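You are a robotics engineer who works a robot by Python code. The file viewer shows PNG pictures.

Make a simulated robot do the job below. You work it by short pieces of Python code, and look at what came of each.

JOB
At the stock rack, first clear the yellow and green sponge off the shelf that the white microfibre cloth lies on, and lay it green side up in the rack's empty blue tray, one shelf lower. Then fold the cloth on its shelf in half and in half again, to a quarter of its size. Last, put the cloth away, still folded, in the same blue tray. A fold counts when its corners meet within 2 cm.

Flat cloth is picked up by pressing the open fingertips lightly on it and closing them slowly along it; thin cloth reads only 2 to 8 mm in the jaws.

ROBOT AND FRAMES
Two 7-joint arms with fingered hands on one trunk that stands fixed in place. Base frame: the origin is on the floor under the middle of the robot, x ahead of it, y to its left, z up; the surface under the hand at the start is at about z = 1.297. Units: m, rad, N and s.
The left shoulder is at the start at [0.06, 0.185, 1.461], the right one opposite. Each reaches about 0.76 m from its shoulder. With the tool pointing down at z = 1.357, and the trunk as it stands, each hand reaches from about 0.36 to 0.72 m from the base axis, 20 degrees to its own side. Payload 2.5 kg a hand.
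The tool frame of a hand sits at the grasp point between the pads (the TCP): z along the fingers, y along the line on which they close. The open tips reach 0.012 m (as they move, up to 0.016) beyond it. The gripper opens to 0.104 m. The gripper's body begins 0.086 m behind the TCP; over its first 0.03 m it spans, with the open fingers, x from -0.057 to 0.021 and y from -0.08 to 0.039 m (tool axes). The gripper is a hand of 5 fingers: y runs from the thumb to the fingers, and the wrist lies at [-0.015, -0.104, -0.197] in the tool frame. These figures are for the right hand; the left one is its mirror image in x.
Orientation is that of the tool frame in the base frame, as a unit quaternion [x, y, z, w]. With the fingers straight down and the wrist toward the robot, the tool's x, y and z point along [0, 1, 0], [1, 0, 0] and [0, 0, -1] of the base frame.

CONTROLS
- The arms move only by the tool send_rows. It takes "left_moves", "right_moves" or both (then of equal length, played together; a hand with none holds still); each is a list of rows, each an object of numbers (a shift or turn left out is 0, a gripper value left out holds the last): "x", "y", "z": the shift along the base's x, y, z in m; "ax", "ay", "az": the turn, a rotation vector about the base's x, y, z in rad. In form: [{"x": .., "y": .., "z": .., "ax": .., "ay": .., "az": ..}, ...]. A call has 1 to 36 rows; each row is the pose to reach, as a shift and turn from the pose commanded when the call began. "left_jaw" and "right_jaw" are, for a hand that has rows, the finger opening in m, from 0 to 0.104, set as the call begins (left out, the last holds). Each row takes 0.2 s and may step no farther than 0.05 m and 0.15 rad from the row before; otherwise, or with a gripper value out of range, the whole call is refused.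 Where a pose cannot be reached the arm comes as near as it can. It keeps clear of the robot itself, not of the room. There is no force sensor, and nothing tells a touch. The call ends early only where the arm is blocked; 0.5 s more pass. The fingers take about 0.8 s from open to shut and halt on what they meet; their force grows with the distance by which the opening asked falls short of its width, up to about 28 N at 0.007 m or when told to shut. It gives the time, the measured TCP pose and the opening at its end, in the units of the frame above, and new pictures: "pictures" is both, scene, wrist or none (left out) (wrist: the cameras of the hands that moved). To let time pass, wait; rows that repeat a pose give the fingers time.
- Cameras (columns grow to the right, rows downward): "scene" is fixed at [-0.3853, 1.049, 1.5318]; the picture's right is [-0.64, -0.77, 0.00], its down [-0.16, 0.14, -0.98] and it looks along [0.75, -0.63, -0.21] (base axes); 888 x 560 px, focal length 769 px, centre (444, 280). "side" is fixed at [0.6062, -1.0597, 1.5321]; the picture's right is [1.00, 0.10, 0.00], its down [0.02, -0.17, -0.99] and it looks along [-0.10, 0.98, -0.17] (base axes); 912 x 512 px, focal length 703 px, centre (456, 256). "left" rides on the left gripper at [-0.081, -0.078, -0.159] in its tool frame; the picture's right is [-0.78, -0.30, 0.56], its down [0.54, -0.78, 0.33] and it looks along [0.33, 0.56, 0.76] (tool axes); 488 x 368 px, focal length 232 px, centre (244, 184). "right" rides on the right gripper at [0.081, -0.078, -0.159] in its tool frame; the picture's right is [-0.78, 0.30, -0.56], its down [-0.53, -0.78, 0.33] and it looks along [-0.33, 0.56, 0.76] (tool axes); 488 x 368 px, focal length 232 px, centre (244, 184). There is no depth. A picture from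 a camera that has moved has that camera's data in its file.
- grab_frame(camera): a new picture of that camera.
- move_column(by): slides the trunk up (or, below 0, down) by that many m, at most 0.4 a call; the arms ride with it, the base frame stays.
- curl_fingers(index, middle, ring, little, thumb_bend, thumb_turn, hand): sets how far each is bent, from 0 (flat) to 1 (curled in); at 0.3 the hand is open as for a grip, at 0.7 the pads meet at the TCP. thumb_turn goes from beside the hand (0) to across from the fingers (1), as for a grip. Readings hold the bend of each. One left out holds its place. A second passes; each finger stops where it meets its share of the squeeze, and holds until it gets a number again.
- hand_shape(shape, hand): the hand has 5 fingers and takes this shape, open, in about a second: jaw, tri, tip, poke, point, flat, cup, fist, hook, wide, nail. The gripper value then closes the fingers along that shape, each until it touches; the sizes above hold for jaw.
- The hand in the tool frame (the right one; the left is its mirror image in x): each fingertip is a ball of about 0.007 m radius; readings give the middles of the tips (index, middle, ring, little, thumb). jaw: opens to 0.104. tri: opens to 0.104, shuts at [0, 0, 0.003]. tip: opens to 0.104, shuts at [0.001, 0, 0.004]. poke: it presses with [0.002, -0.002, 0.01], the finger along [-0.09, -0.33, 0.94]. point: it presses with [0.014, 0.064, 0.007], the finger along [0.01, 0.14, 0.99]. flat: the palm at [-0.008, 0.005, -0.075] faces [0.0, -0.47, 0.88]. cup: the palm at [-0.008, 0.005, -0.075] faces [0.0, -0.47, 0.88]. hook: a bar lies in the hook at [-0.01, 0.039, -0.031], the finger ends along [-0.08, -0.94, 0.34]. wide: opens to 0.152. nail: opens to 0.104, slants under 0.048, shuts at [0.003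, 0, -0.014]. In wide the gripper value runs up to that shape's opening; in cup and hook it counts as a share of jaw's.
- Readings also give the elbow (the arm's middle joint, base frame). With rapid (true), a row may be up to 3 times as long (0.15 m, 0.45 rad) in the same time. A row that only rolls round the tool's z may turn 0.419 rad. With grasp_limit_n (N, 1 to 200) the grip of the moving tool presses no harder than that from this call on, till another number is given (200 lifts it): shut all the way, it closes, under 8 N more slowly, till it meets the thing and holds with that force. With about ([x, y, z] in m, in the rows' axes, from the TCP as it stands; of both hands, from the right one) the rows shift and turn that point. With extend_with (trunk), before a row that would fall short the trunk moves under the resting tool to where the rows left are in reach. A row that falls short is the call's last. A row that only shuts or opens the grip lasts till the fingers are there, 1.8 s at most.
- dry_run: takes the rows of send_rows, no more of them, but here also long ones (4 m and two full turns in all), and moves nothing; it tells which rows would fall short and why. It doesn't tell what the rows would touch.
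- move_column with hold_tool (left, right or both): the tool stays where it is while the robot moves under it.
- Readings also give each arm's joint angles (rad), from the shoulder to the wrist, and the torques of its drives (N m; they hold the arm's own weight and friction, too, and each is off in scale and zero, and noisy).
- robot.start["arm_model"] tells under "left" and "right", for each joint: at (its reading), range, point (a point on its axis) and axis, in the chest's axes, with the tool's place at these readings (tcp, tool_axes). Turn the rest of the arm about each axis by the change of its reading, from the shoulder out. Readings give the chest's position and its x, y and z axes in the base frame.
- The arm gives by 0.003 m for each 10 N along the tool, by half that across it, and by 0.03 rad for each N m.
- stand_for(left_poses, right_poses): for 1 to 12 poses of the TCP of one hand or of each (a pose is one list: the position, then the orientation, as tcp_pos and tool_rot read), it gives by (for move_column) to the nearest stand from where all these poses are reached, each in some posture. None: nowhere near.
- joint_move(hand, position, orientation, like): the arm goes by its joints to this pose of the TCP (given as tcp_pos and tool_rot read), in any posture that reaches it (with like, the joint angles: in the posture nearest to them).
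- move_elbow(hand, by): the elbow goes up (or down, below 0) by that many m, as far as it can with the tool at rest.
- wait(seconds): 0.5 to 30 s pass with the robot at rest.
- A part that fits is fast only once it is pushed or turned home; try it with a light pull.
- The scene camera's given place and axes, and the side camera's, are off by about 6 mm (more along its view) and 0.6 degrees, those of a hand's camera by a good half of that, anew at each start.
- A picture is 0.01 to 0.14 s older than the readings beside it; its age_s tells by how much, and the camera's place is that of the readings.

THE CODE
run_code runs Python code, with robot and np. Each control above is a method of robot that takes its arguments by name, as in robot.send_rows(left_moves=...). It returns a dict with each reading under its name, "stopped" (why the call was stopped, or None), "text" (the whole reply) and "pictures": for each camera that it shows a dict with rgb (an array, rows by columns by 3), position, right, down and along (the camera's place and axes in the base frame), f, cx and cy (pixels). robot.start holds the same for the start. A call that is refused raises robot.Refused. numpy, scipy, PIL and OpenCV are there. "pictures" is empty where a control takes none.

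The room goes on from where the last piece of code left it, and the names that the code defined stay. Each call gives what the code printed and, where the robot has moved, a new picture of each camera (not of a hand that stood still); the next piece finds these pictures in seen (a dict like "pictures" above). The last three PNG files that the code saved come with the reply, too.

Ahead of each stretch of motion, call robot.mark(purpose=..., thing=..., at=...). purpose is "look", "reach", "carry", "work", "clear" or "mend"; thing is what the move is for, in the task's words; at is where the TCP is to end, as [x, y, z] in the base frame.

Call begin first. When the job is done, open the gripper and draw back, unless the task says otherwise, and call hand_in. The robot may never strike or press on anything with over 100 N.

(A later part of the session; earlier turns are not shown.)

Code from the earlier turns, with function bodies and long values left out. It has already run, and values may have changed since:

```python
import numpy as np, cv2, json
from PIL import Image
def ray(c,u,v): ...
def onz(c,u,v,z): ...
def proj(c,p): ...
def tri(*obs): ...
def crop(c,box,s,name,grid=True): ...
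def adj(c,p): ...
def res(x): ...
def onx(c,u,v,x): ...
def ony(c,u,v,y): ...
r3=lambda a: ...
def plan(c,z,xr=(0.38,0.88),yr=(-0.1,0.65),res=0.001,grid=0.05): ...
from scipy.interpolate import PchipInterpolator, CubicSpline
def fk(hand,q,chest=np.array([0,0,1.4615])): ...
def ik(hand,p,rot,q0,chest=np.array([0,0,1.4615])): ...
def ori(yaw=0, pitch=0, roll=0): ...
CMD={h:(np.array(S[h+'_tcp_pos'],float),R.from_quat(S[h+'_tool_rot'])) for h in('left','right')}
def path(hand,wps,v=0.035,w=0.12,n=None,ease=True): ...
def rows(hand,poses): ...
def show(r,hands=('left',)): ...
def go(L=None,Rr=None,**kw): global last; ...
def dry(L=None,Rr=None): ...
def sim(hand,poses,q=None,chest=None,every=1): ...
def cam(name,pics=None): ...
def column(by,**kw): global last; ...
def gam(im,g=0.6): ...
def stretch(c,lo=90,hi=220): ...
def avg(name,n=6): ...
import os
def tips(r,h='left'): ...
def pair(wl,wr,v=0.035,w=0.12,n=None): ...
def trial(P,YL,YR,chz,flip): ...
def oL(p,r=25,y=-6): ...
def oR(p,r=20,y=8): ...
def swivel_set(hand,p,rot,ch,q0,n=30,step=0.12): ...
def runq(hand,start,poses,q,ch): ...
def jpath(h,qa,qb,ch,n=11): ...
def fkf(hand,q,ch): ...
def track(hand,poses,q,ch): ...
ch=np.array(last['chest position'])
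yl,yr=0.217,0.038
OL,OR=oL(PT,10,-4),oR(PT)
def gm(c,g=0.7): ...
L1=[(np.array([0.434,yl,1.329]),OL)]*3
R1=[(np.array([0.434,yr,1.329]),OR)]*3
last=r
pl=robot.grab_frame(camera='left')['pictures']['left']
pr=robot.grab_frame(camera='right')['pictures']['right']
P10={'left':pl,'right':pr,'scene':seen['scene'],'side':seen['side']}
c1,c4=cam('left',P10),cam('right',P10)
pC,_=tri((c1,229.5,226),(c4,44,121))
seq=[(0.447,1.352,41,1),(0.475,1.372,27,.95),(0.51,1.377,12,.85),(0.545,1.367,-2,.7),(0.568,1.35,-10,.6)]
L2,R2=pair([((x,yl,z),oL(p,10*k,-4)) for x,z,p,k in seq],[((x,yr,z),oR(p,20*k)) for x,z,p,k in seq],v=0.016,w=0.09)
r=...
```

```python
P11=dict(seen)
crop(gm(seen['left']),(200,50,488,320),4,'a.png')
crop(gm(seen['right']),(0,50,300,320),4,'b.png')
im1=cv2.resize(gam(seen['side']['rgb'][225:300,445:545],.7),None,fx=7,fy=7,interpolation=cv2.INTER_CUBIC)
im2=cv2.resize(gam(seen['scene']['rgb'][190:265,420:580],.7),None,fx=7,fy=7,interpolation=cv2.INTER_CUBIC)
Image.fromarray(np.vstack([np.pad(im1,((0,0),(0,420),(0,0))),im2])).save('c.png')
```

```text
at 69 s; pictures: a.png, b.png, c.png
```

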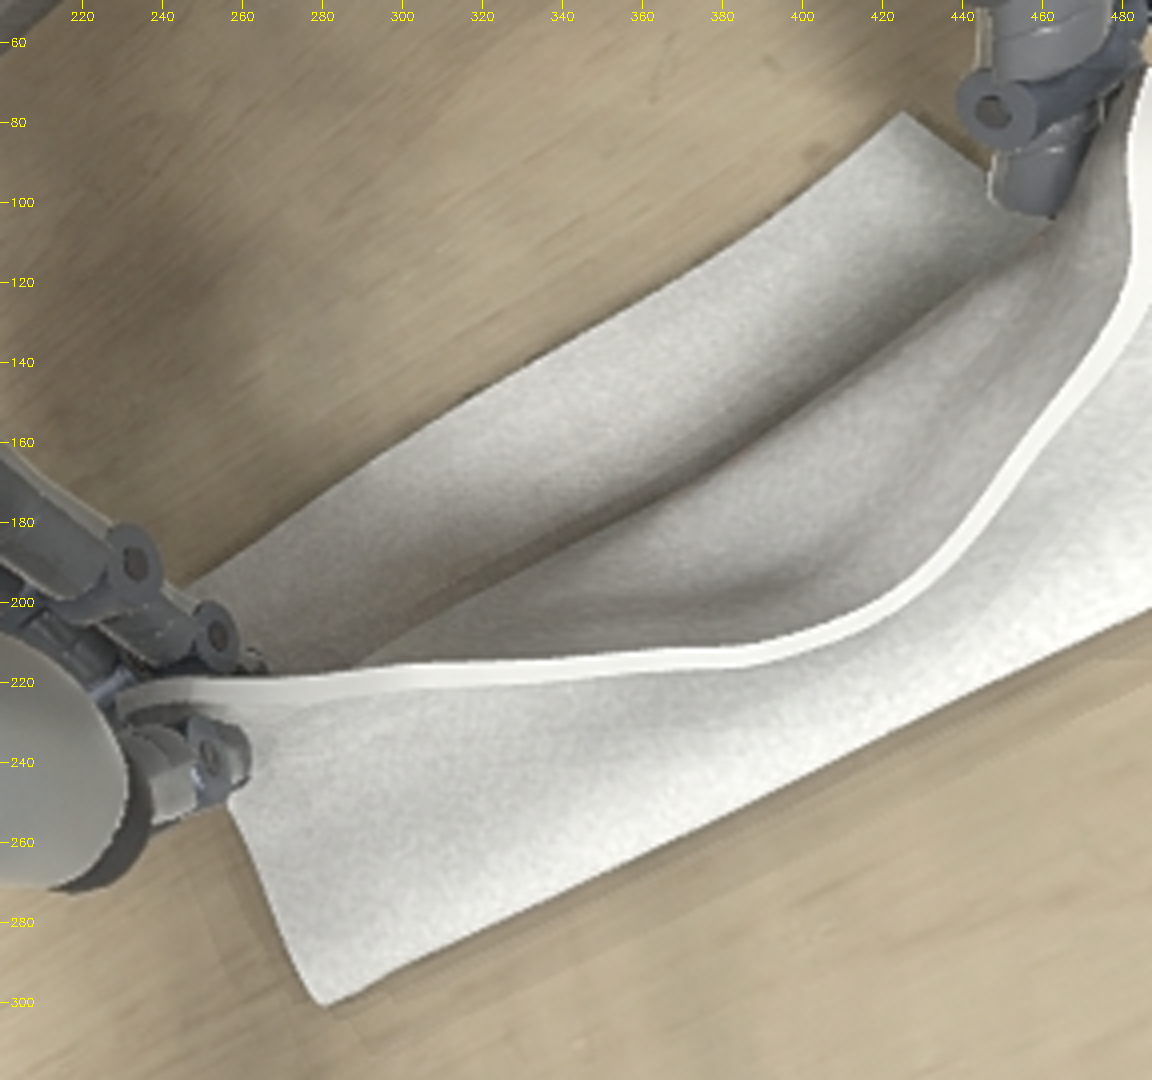

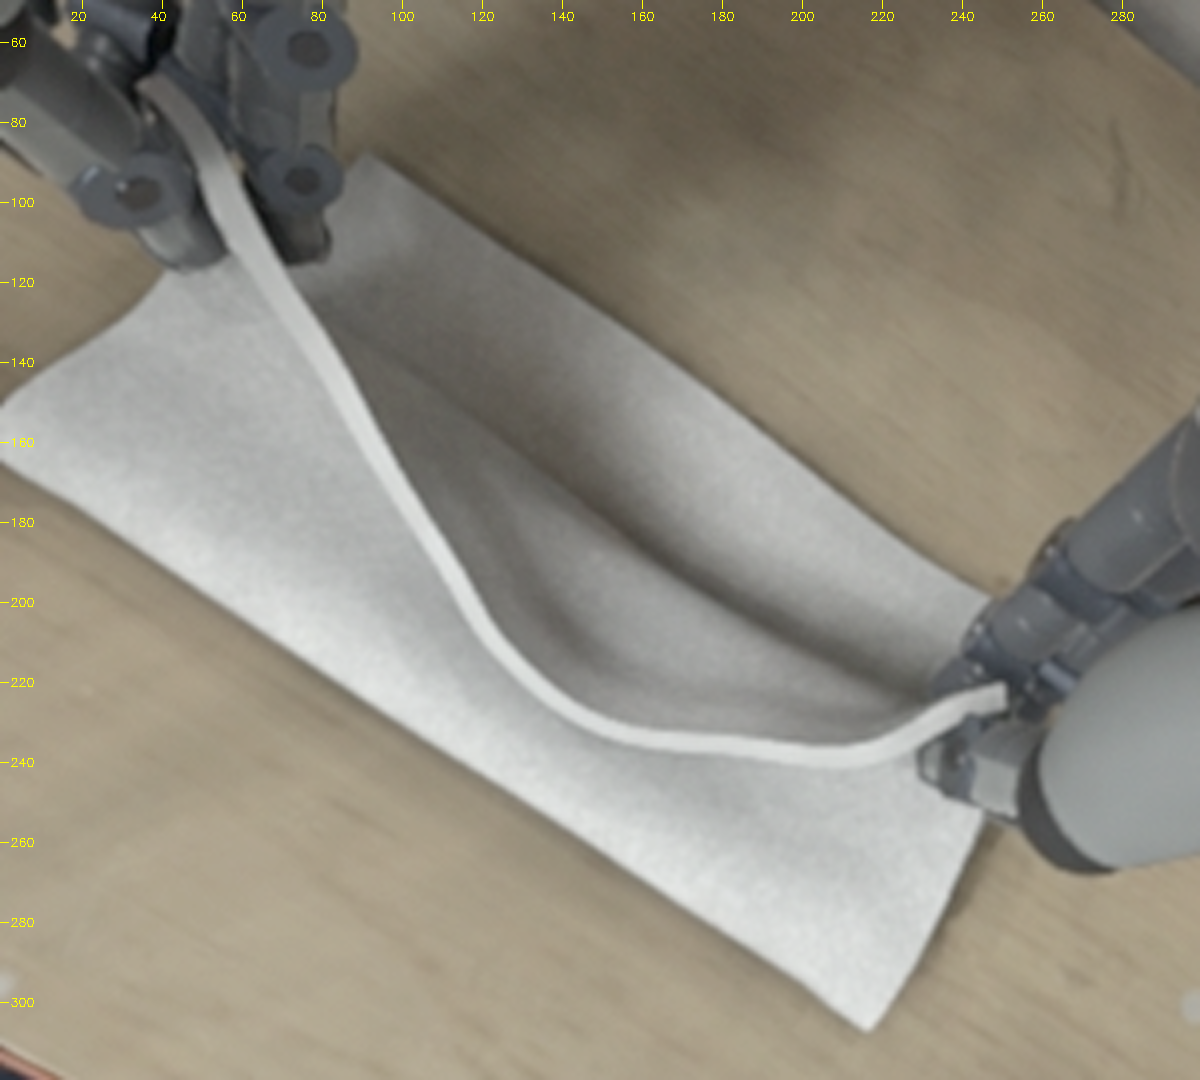

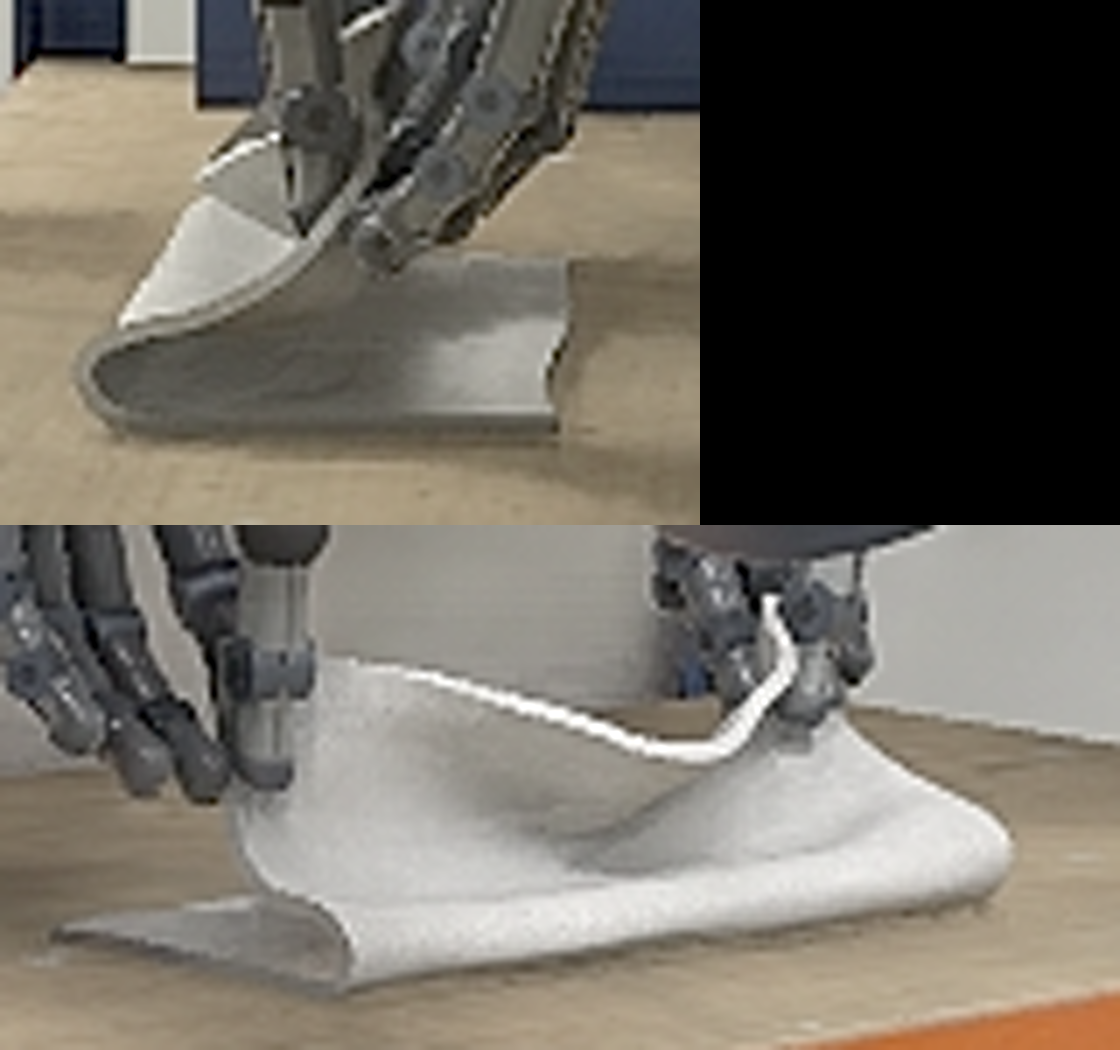

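```python
c1,c2,c3,c4=cam('left'),cam('scene'),cam('side'),cam('right')
print('held C',tri((c1,229,226),(c4,35,71.5)))
print('held B',tri((c4,250.5,223),(c2,529.7,200)),tri((c4,250.5,223),(c3,499.5,228)))
print('A',tri((c1,425,77),(c3,524,283.5)),'D',tri((c4,92,87.5),(c2,427.5,247.5),(c3,525.5,262)))
print('crease L',tri((c1,280,300.5),(c2,470,251)),'crease R',tri((c4,216,307),(c3,456,279)))
# hem curve from the two hand cameras
hl=np.array([(229,226),(245,222),(265,222),(290,220),(320,217.5),(350,215.5),(385,213),(405,208),(420,200),(435,188),(450,170),(465,150),(478,130),(483,112),(484,90),(487,70)],float)
hr=np.array([(35,71.5),(45,80),(52,91),(57,105),(68,121),(80,139),(92,161),(105,181),(118,203),(130,218),(145,229),(160,234),(185,236),(210,238),(222,235),(235,227),(250.5,223)],float)
def dens(a,n=400):
    s=np.r_[0,np.cumsum(np.linalg.norm(np.diff(a,axis=0),axis=1))];return PchipInterpolator(s,a)(np.linspace(0,s[-1],n))
HR=dens(hr)
for u,v in hl:
    best=sorted([(tri((c1,u,v),(c4,*w))[1][0],i) for i,w in enumerate(HR[::2])])[:1]
    print((u,v),tri((c1,u,v),(c4,*HR[::2][best[0][1]])))
```

```text
held C (array([0.5714, 0.2224, 1.3665]), [0.0011, 0.0011])
held B (array([0.5645, 0.0386, 1.3718]), [0.0001, 0.0001]) (array([0.5652, 0.0419, 1.3858]), [0.0052, 0.0052])
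A (array([0.6113, 0.0215, 1.3036]), [0.0006, 0.0006]) D (array([0.6138, 0.2345, 1.3001]), [0.0003, 0.001, 0.0007])
crease L (array([0.5092, 0.2323, 1.3094]), [0.0002, 0.0002]) crease R (array([0.5035, 0.014 , 1.3092]), [0.0011, 0.0011])
(np.float64(229.0), np.float64(226.0)) (array([0.4762, 0.1044, 1.6429]), [0.0, 0.0])
(np.float64(245.0), np.float64(222.0)) (array([0.5666, 0.2074, 1.3725]), [0.0001, 0.0001])
(np.float64(265.0), np.float64(222.0)) (array([0.5594, 0.1949, 1.3697]), [0.0001, 0.0001])
(np.float64(290.0), np.float64(220.0)) (array([0.4622, 0.1154, 1.7738]), [0.0, 0.0])
(np.float64(320.0), np.float64(217.5)) (array([0.5445, 0.1617, 1.3604]), [0.0001, 0.0001])
(np.float64(350.0), np.float64(215.5)) (array([0.5368, 0.1446, 1.3528]), [0.0, 0.0])
(np.float64(385.0), np.float64(213.0)) (array([0.5278, 0.125 , 1.3457]), [0.0, 0.0])
(np.float64(405.0), np.float64(208.0)) (array([0.5244, 0.115 , 1.3524]), [0.0, 0.0])
(np.float64(420.0), np.float64(200.0)) (array([0.5232, 0.112 , 1.376 ]), [0.0, 0.0])
(np.float64(435.0), np.float64(188.0)) (array([0.5234, 0.1126, 1.4048]), [0.0001, 0.0001])
(np.float64(450.0), np.float64(170.0)) (array([0.5247, 0.1137, 1.4292]), [0.0, 0.0])
(np.float64(465.0), np.float64(150.0)) (array([0.5258, 0.1157, 1.4484]), [0.0, 0.0])
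(np.float64(478.0), np.float64(130.0)) (array([0.5268, 0.1166, 1.46  ]), [0.0, 0.0])
(np.float64(483.0), np.float64(112.0)) (array([0.5279, 0.119 , 1.4695]), [0.0, 0.0])
(np.float64(484.0), np.float64(90.0)) (array([0.5295, 0.1211, 1.4774]), [0.0, 0.0])
(np.float64(487.0), np.float64(70.0)) (array([0.5299, 0.1226, 1.483 ]), [0.0005, 0.0005])
at 69 s; pictures: none, as the robot has not moved
```

```python
wl=[((0.574,0.226,1.351),oL(-13,6,-4)),((0.584,0.229,1.342),oL(-17,5,-4)),((0.590,0.229,1.324),oL(-19,4,-4))]
wr=[((0.574,0.028,1.351),oR(-13,12)),((0.584,0.025,1.342),oR(-17,13)),((0.590,0.025,1.324),oR(-19,13))]
L2,R2=pair(wl,wr,v=0.008,w=0.05)
for h,Pp in(('left',L2),('right',R2)):
    Q,E,err=track(h,Pp,last[h+'_joint angles'],ch);print(np.round(Q[-1],2),r3(E[-1]),err.max())
r=dry(L2,R2)
if 'would fall short' not in r['text']:
    r=go(L2,R2)
    print(r['left_fingertips'],r['right_fingertips'])
def zoomfixed(sb=(445,225,545,300),cb=(420,200,580,270),s=7,name='c.png'):
    a=avg('side',4);b=avg('scene',4)
    crop(gm(a),sb,s,'t1.png');crop(gm(b),cb,s,'t2.png')
    i1=np.array(Image.open('t1.png'));i2=np.array(Image.open('t2.png'));os.remove('t1.png');os.remove('t2.png')
    W=max(i1.shape[1],i2.shape[1]);f=lambda i:np.pad(i,((0,0),(0,W-i.shape[1]),(0,0)))
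    Image.fromarray(np.vstack([f(i1),f(i2)])).save(name)
zoomfixed()
```

```text
[ 1.36  0.49 -0.98  0.82  1.1  -1.46  0.18] [0.303 0.298 1.497] 0.00014943703505267974
[ 1.38 -0.1  -0.8   0.54  0.85 -1.4   0.45] [ 0.326 -0.145  1.5  ] 0.00019319836541304385
every row is in reach
left fingertips at the last pose, as now bent (base frame): [[0.59, 0.217, 1.32], [0.589, 0.239, 1.319], [0.591, 0.257, 1.322], [0.598, 0.272, 1.332], [0.582, 0.229, 1.324]]
right fingertips at the last pose, as now bent (base frame): [[0.59, 0.028, 1.321], [0.589, 0.015, 1.318], [0.591, -0.001, 1.317], [0.599, -0.019, 1.325], [0.578, 0.023, 1.325]]
t 71.9 stopped None chest [0.0002, 0.0006, 1.5374]
left tcp [0.59, 0.2267, 1.3244] cmd [0.59  0.229 1.324] roterr [-0.007  0.002  0.003] w 0.0002 elbow [0.303, 0.2938, 1.4952]
  q [1.363, 0.48, -0.972, 0.803, 1.098, -1.466, 0.18] tau [12.87, 3.41, 2.56, 0.88, -1.13, 0.16, -0.23]
right tcp [0.5893, 0.027, 1.3252] cmd [0.59  0.025 1.324] roterr [0.004 0.002 0.003] w 0.0001 elbow [0.3267, -0.1464, 1.5047]
  q [1.414, -0.087, -0.922, 0.515, 0.976, -1.368, 0.457] tau [14.15, 2.11, 1.29, 1.22, -1.01, -0.04, -0.19]
[[-0.0108, 0.002, 0.0039], [0.0108, -0.0003, 0.0044], [0.028, -0.0005, 0.0003], [0.0433, 0.0018, -0.0124], [-0.0009, -0.0081, 0.0033]] [[0.0022, 0.0006, 0.0022], [-0.0112, 0.0003, 0.0037], [-0.0272, 0.0, 0.0005], [-0.0432, 0.0022, -0.0124], [-0.0009, -0.012, 0.0022]]
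at 72 s; pictures: scene, right, left, side, c.png
```

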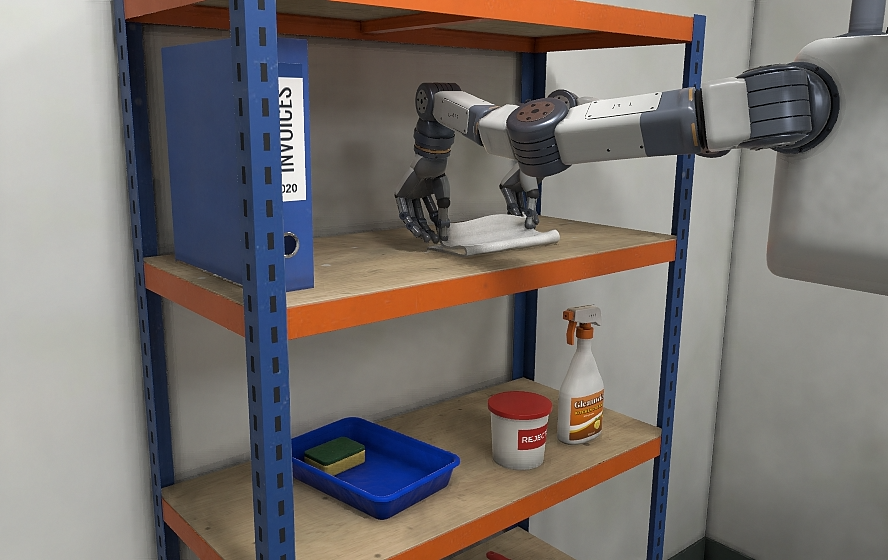

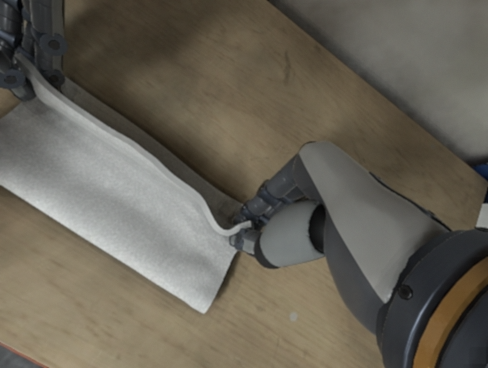

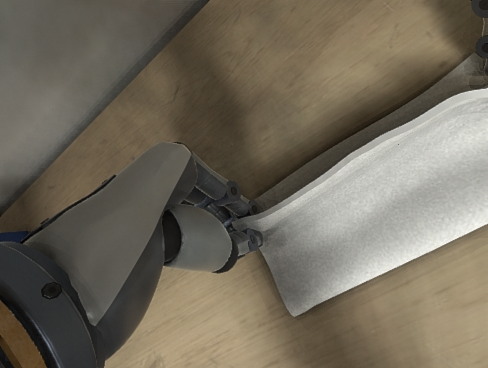

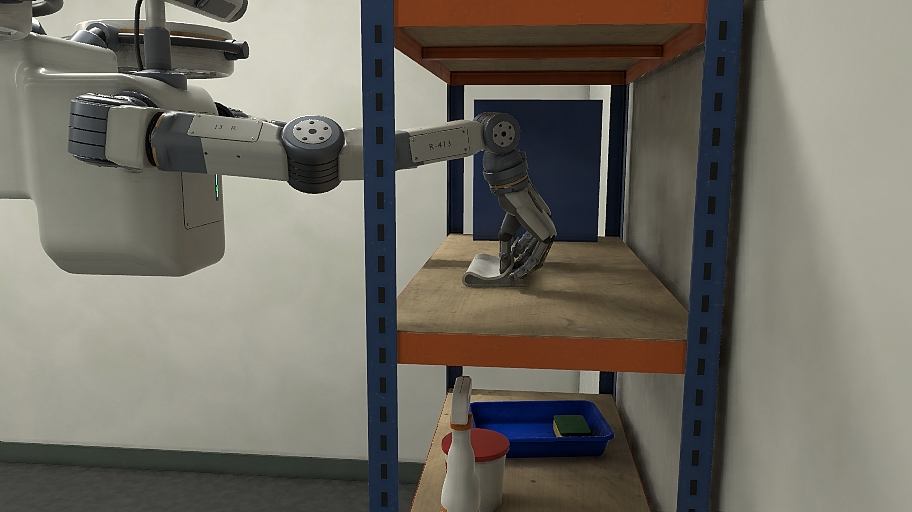

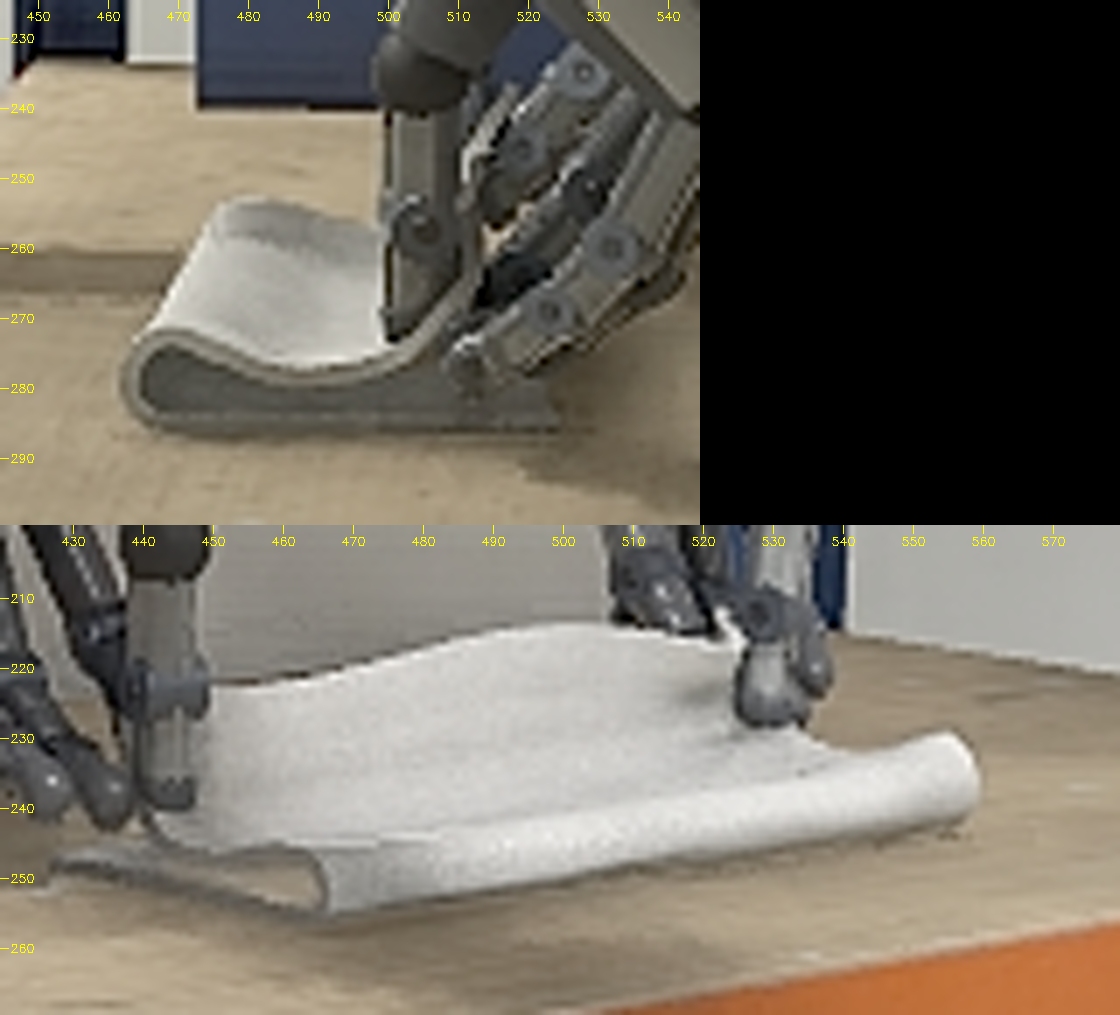

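```python
robot.mark(purpose='clear',thing='white microfibre cloth, first fold',at=[0.58,0.245,1.375])
wl=[((0.591,0.227,1.328),oL(-11,4,-4))];wr=[((0.591,0.027,1.329),oR(-11,12))]
L2,R2=pair(wl,wr,n=2)
r=go(L2,R2,left_jaw=0.018,right_jaw=0.018)
wl=[((0.595,0.232,1.330),oL(-5,4,-4)),((0.595,0.245,1.345),oL(-2,4,-4)),((0.58,0.245,1.375),oL(0,3,-6))]
wr=[((0.595,0.022,1.331),oR(-5,12)),((0.595,0.008,1.346),oR(-2,12)),((0.575,-0.005,1.375),oR(0,10))]
L2,R2=pair(wl,wr,v=0.014,w=0.06)
r=go(L2,R2,left_jaw=0.085,right_jaw=0.085,grasp_limit_n=200)
zoomfixed()
```

```text
t 72.9 stopped None chest [0.0003, 0.0006, 1.5372]
left tcp [0.5909, 0.2269, 1.3287] cmd [0.591 0.227 1.328] roterr [ 0.007 -0.003 -0.001] w 0.0181 elbow [0.2817, 0.3271, 1.4798]
  q [1.269, 0.614, -0.946, 1.094, 1.065, -1.381, 0.297] tau [11.85, 1.25, 4.25, 1.76, -0.09, 0.57, 0.05]
right tcp [0.5905, 0.026, 1.3286] cmd [0.591 0.027 1.329] roterr [-0.005 -0.001 -0.002] w 0.0167 elbow [0.3248, -0.1874, 1.4875]
  q [1.349, 0.075, -1.063, 0.89, 0.976, -1.312, 0.651] tau [13.33, -0.79, 2.57, 1.26, -0.04, 0.62, -0.07]
t 74.9 stopped None chest [0.0002, 0.0004, 1.5372]
left tcp [0.5801, 0.2446, 1.3741] cmd [0.58  0.245 1.375] roterr [-0.001  0.003  0.006] w 0.0863 elbow [0.248, 0.367, 1.4806]
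  q [1.218, 0.801, -0.866, 1.4, 1.063, -1.332, 0.351] tau [11.14, 1.71, 4.62, 1.3, -0.19, 0.56, -0.04]
right tcp [0.5761, -0.0053, 1.3759] cmd [ 0.575 -0.005  1.375] roterr [ 0.006  0.001 -0.006] w 0.0856 elbow [0.3161, -0.2513, 1.4785]
  q [1.309, 0.318, -1.04, 1.374, 0.876, -1.363, 0.817] tau [13.45, -1.06, 3.41, 1.0, -0.34, 0.75, -0.04]
at 75 s; pictures: scene, right, left, side, c.png
```

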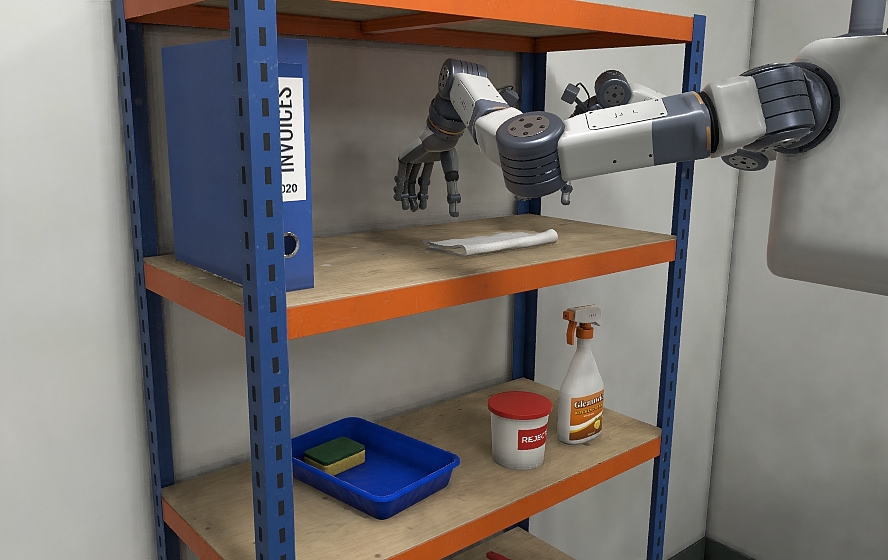

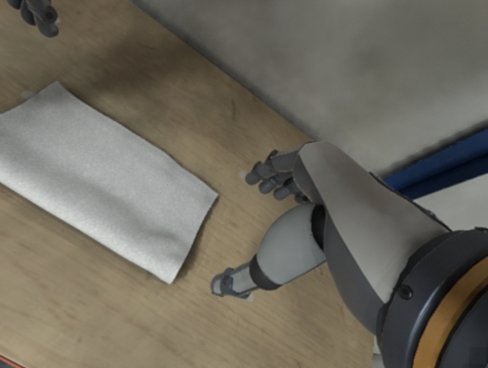

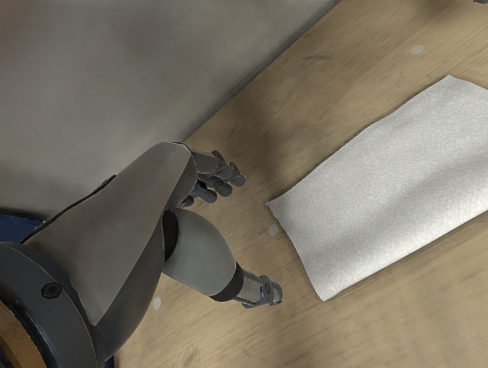

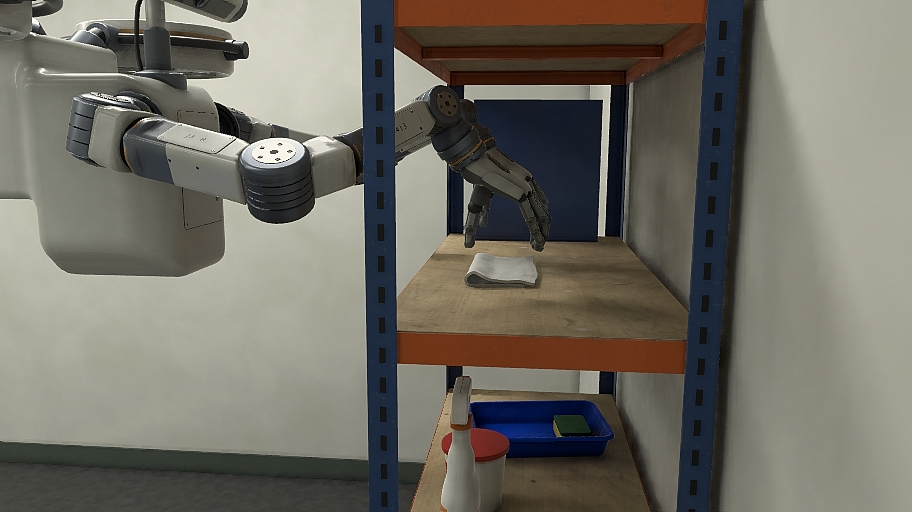

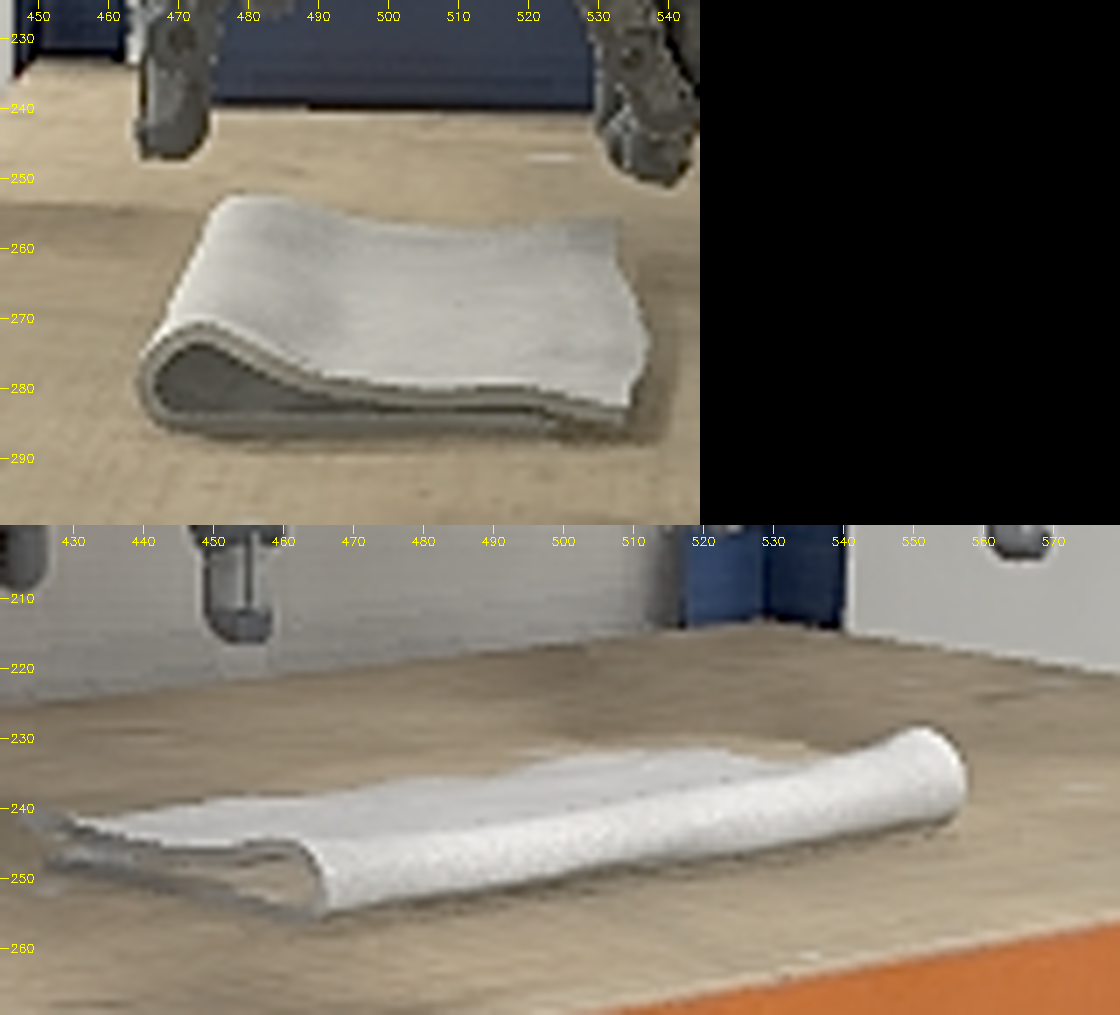

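```python
P12=dict(seen)
c1,c2,c3,c4=cam('left'),cam('scene'),cam('side'),cam('right')
print('top B',tri((c1,447.5,74.5),(c4,218.5,193.5),(c3,534.5,282.5)))
print('top C',tri((c1,266,203),(c4,57,81.5),(c3,532.5,256)))
kw=dict(xr=(0.46,0.68),yr=(-0.03,0.29),res=0.0005)
Image.fromarray(np.hstack([plan(c1,1.307,**kw),plan(c4,1.307,**kw)])).save('a.png')
L1=path('left',[((0.57,0.18,1.365),ori(-45,1,0)),((0.563,0.13,1.345),ori(-85,1,0)),((0.562,0.127,1.3135),ori(-90,1.1,0))],v=0.03,w=0.12)
R1=path('right',[((0.46,-0.06,1.385),oR(-4,6)),((0.36,-0.14,1.40),oR(-12,3)),((0.315,-0.20,1.42),oR(-12,0))],n=len(L1))
for h,Pp in(('left',L1),('right',R1)):
    Q,E,err=track(h,Pp,last[h+'_joint angles'],ch);print(np.round(Q[::3],2),r3(E[-1]),err.max())
r=dry(L1,R1)
```

```text
top B (array([0.6266, 0.0214, 1.3051]), [0.0004, 0.0009, 0.0006])
top C (array([0.6258, 0.2342, 1.3102]), [0.001, 0.0015, 0.001])
[[ 1.21  0.8  -0.86  1.41  1.09 -1.32  0.3 ]
 [ 1.21  0.76 -0.85  1.36  1.24 -1.29 -0.03]
 [ 1.22  0.68 -0.85  1.25  1.4  -1.32 -0.41]
 [ 1.27  0.55 -0.85  1.04  1.53 -1.43 -0.8 ]
 [ 1.35  0.38 -0.88  0.71  1.6  -1.58 -1.23]] [0.318 0.255 1.49 ] 0.00019730690118734562
[[ 1.3   0.34 -1.04  1.44  0.88 -1.4   0.84]
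 [ 1.26  0.51 -1.02  1.79  0.93 -1.57  0.97]
 [ 1.24  0.67 -0.96  2.06  1.05 -1.71  1.05]
 [ 1.22  0.85 -0.86  2.25  1.25 -1.81  1.07]
 [ 1.19  1.1  -0.71  2.4   1.45 -1.82  1.02]] [ 0.163 -0.434  1.513] 0.0001872967891186241
every row is in reach
left fingertips at the last pose, as now bent (base frame): [[0.556, 0.077, 1.31], [0.573, 0.078, 1.31], [0.59, 0.077, 1.313], [0.605, 0.077, 1.329], [0.562, 0.177, 1.309]]
right fingertips at the last pose, as now bent (base frame): [[0.361, -0.187, 1.406], [0.363, -0.204, 1.406], [0.367, -0.221, 1.41], [0.371, -0.234, 1.424], [0.265, -0.207, 1.428]]
at 75 s; pictures: scene, side, a.png
```

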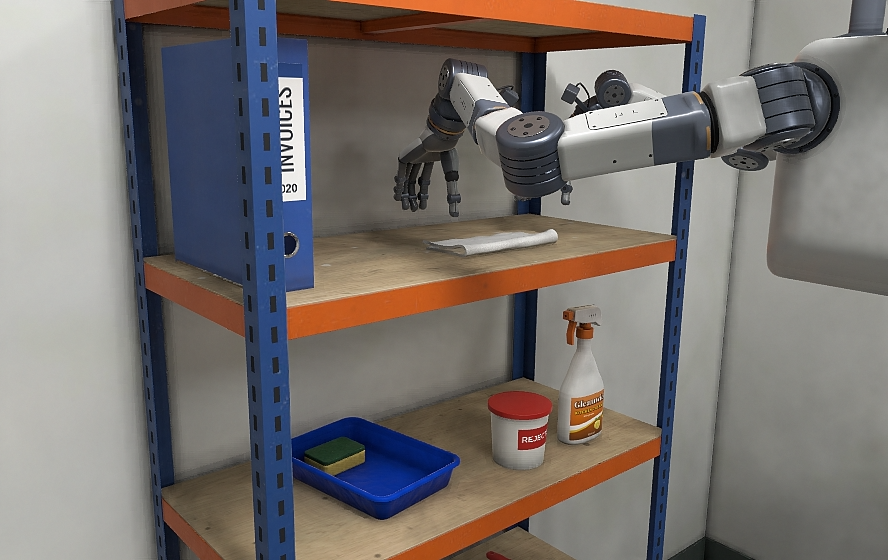

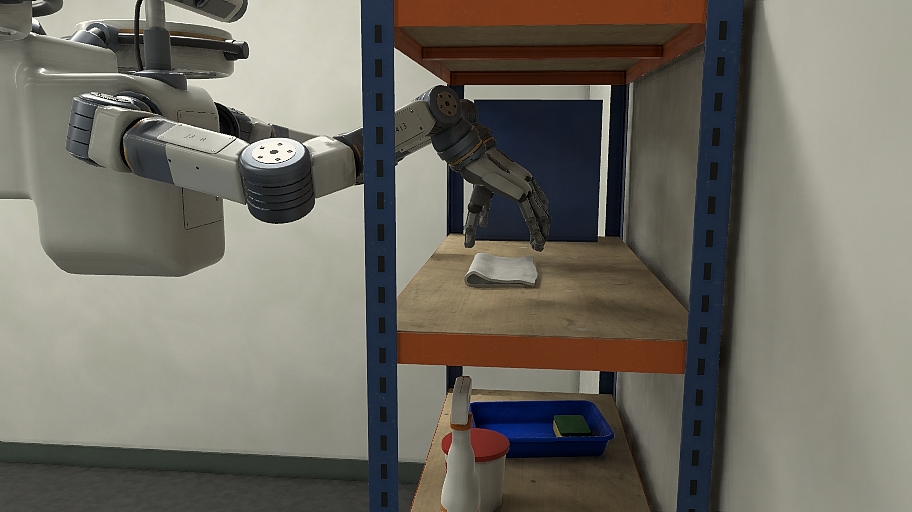

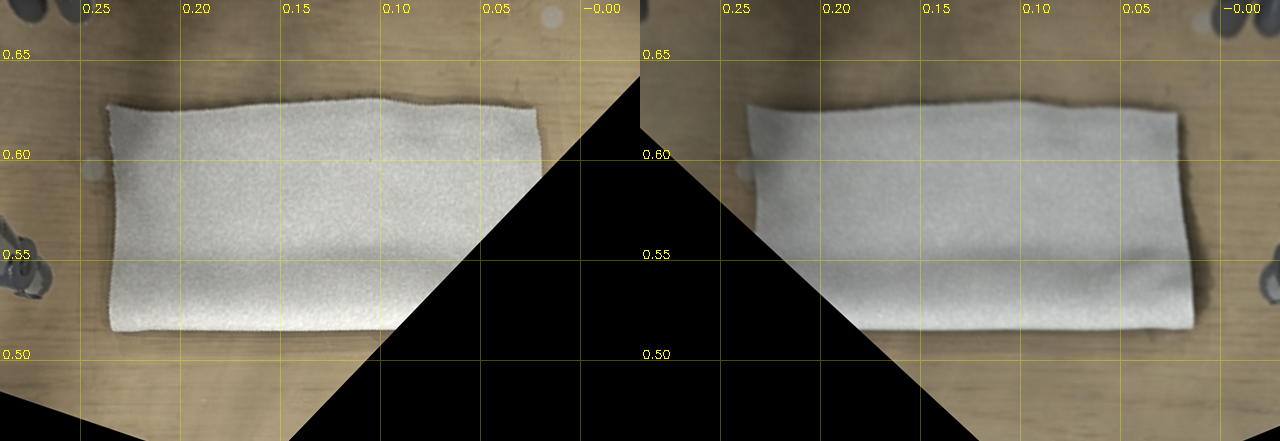

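```python
robot.mark(purpose='mend',thing='top half of the white microfibre cloth',at=[0.548,0.127,1.314])
L1=path('left',[((0.57,0.18,1.365),ori(-45,1,0)),((0.563,0.13,1.345),ori(-85,1,0)),((0.562,0.127,1.3145),ori(-90,1.1,0))],v=0.03,w=0.12)
r=go(L1,R1,left_jaw=0.104,right_jaw=0.06)
print(np.round(tips(r),4))
zoomfixed()
```

```text
t 78.5 stopped None chest [-0.0004, -0.0003, 1.5399]
left tcp [0.5615, 0.1272, 1.3158] cmd [0.562  0.127  1.3145] roterr [0.003 0.    0.006] w 0.1008 elbow [0.317, 0.2565, 1.487]
  q [1.332, 0.319, -0.867, 0.583, 1.574, -1.583, -1.381] tau [11.99, 0.89, 2.51, 2.49, 0.65, 0.13, 0.04]
right tcp [0.3147, -0.2, 1.4196] cmd [ 0.315 -0.2    1.42 ] roterr [-0.    -0.004  0.003] w 0.0586 elbow [0.1581, -0.4385, 1.5232]
  q [1.262, 1.255, -0.742, 2.436, 1.543, -1.751, 0.96] tau [6.31, 2.03, 2.93, -0.89, -0.65, 0.24, 0.02]
[[0.5563 0.07   1.3132]
 [0.5725 0.068  1.3125]
 [0.5896 0.0672 1.3175]
 [0.6041 0.0722 1.3351]
 [0.5612 0.1874 1.3129]]
at 78 s; pictures: scene, right, left, side, c.png
```

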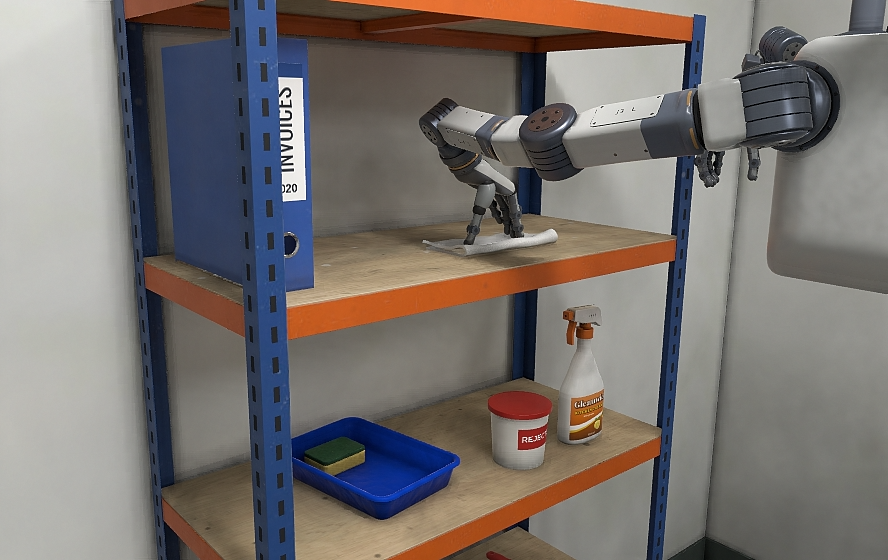

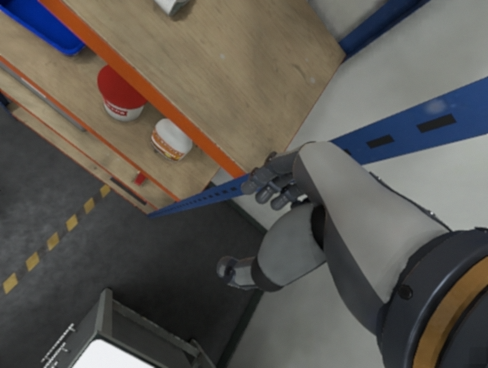

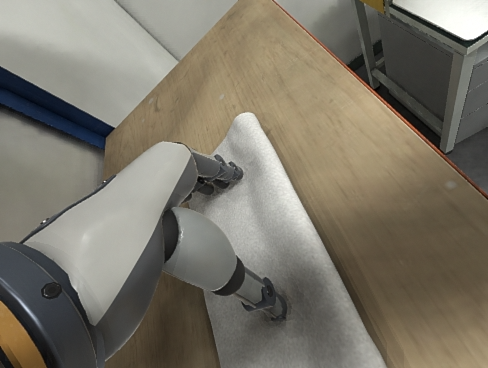

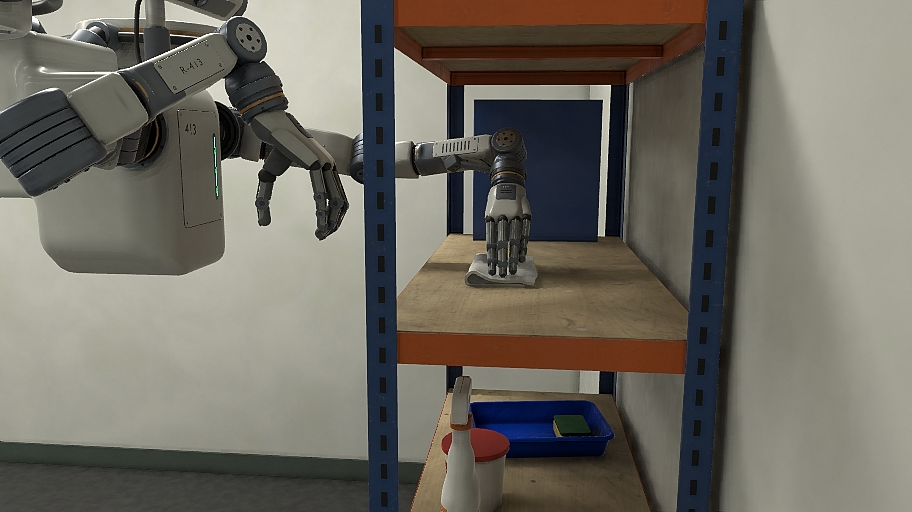

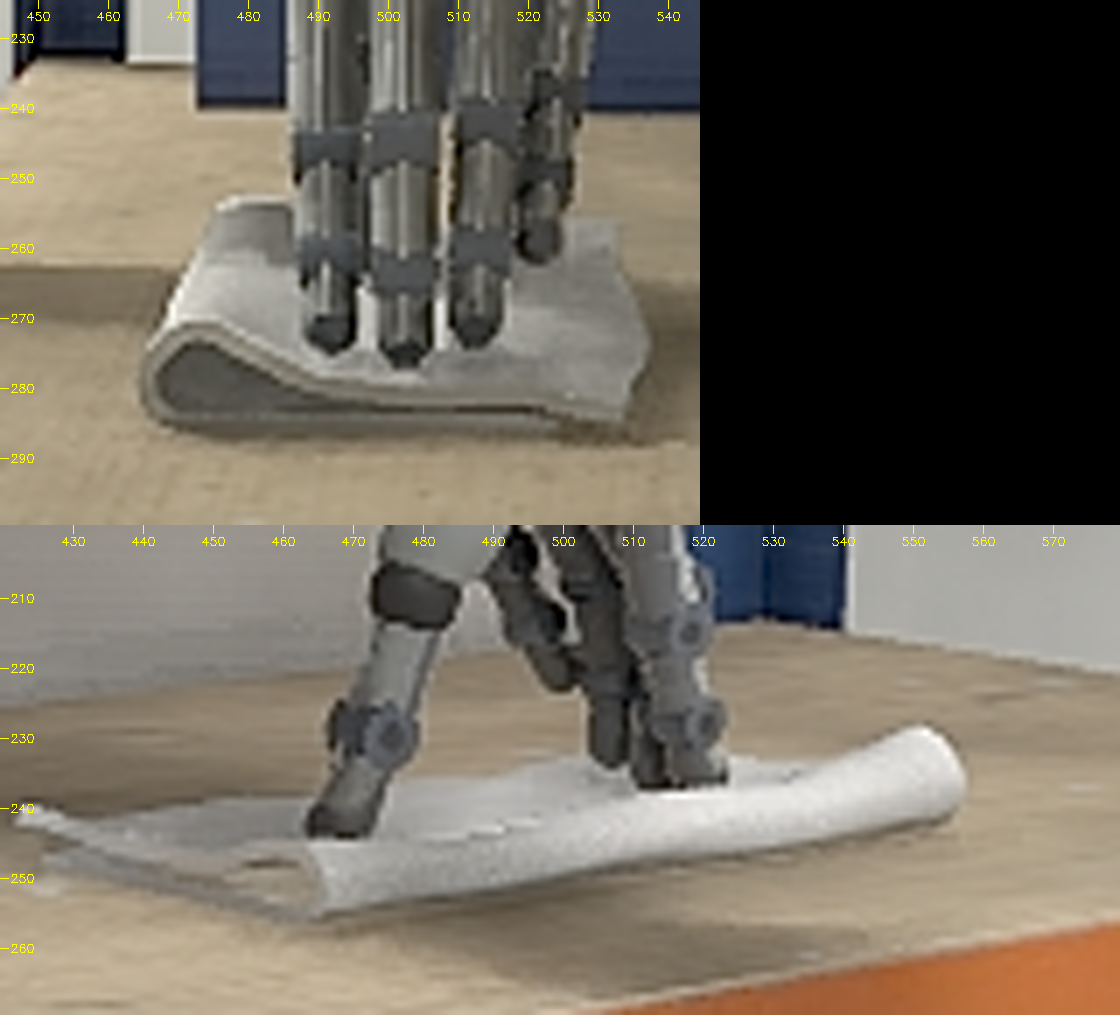

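```python
r=go(path('left',[((0.5475,0.127,1.3145),ori(-91,1.1,0))],n=5))
print(np.round(tips(r),4))
zoomfixed()
```

```text
t 79.9 stopped None chest [-0.0004, -0.0004, 1.5399]
left tcp [0.5479, 0.1277, 1.3136] cmd [0.5475 0.127  1.3145] roterr [ 0.001 -0.002  0.003] w 0.1028 elbow [0.3079, 0.2736, 1.4739]
  q [1.271, 0.389, -0.853, 0.763, 1.585, -1.587, -1.306] tau [11.54, 0.2, 3.05, 2.01, 0.64, 0.14, -0.02]
[[0.5416 0.0706 1.3111]
 [0.5577 0.0683 1.3105]
 [0.5748 0.0671 1.3154]
 [0.5894 0.0719 1.3331]
 [0.5488 0.1878 1.3106]]
at 80 s; pictures: scene, left, side, c.png
```

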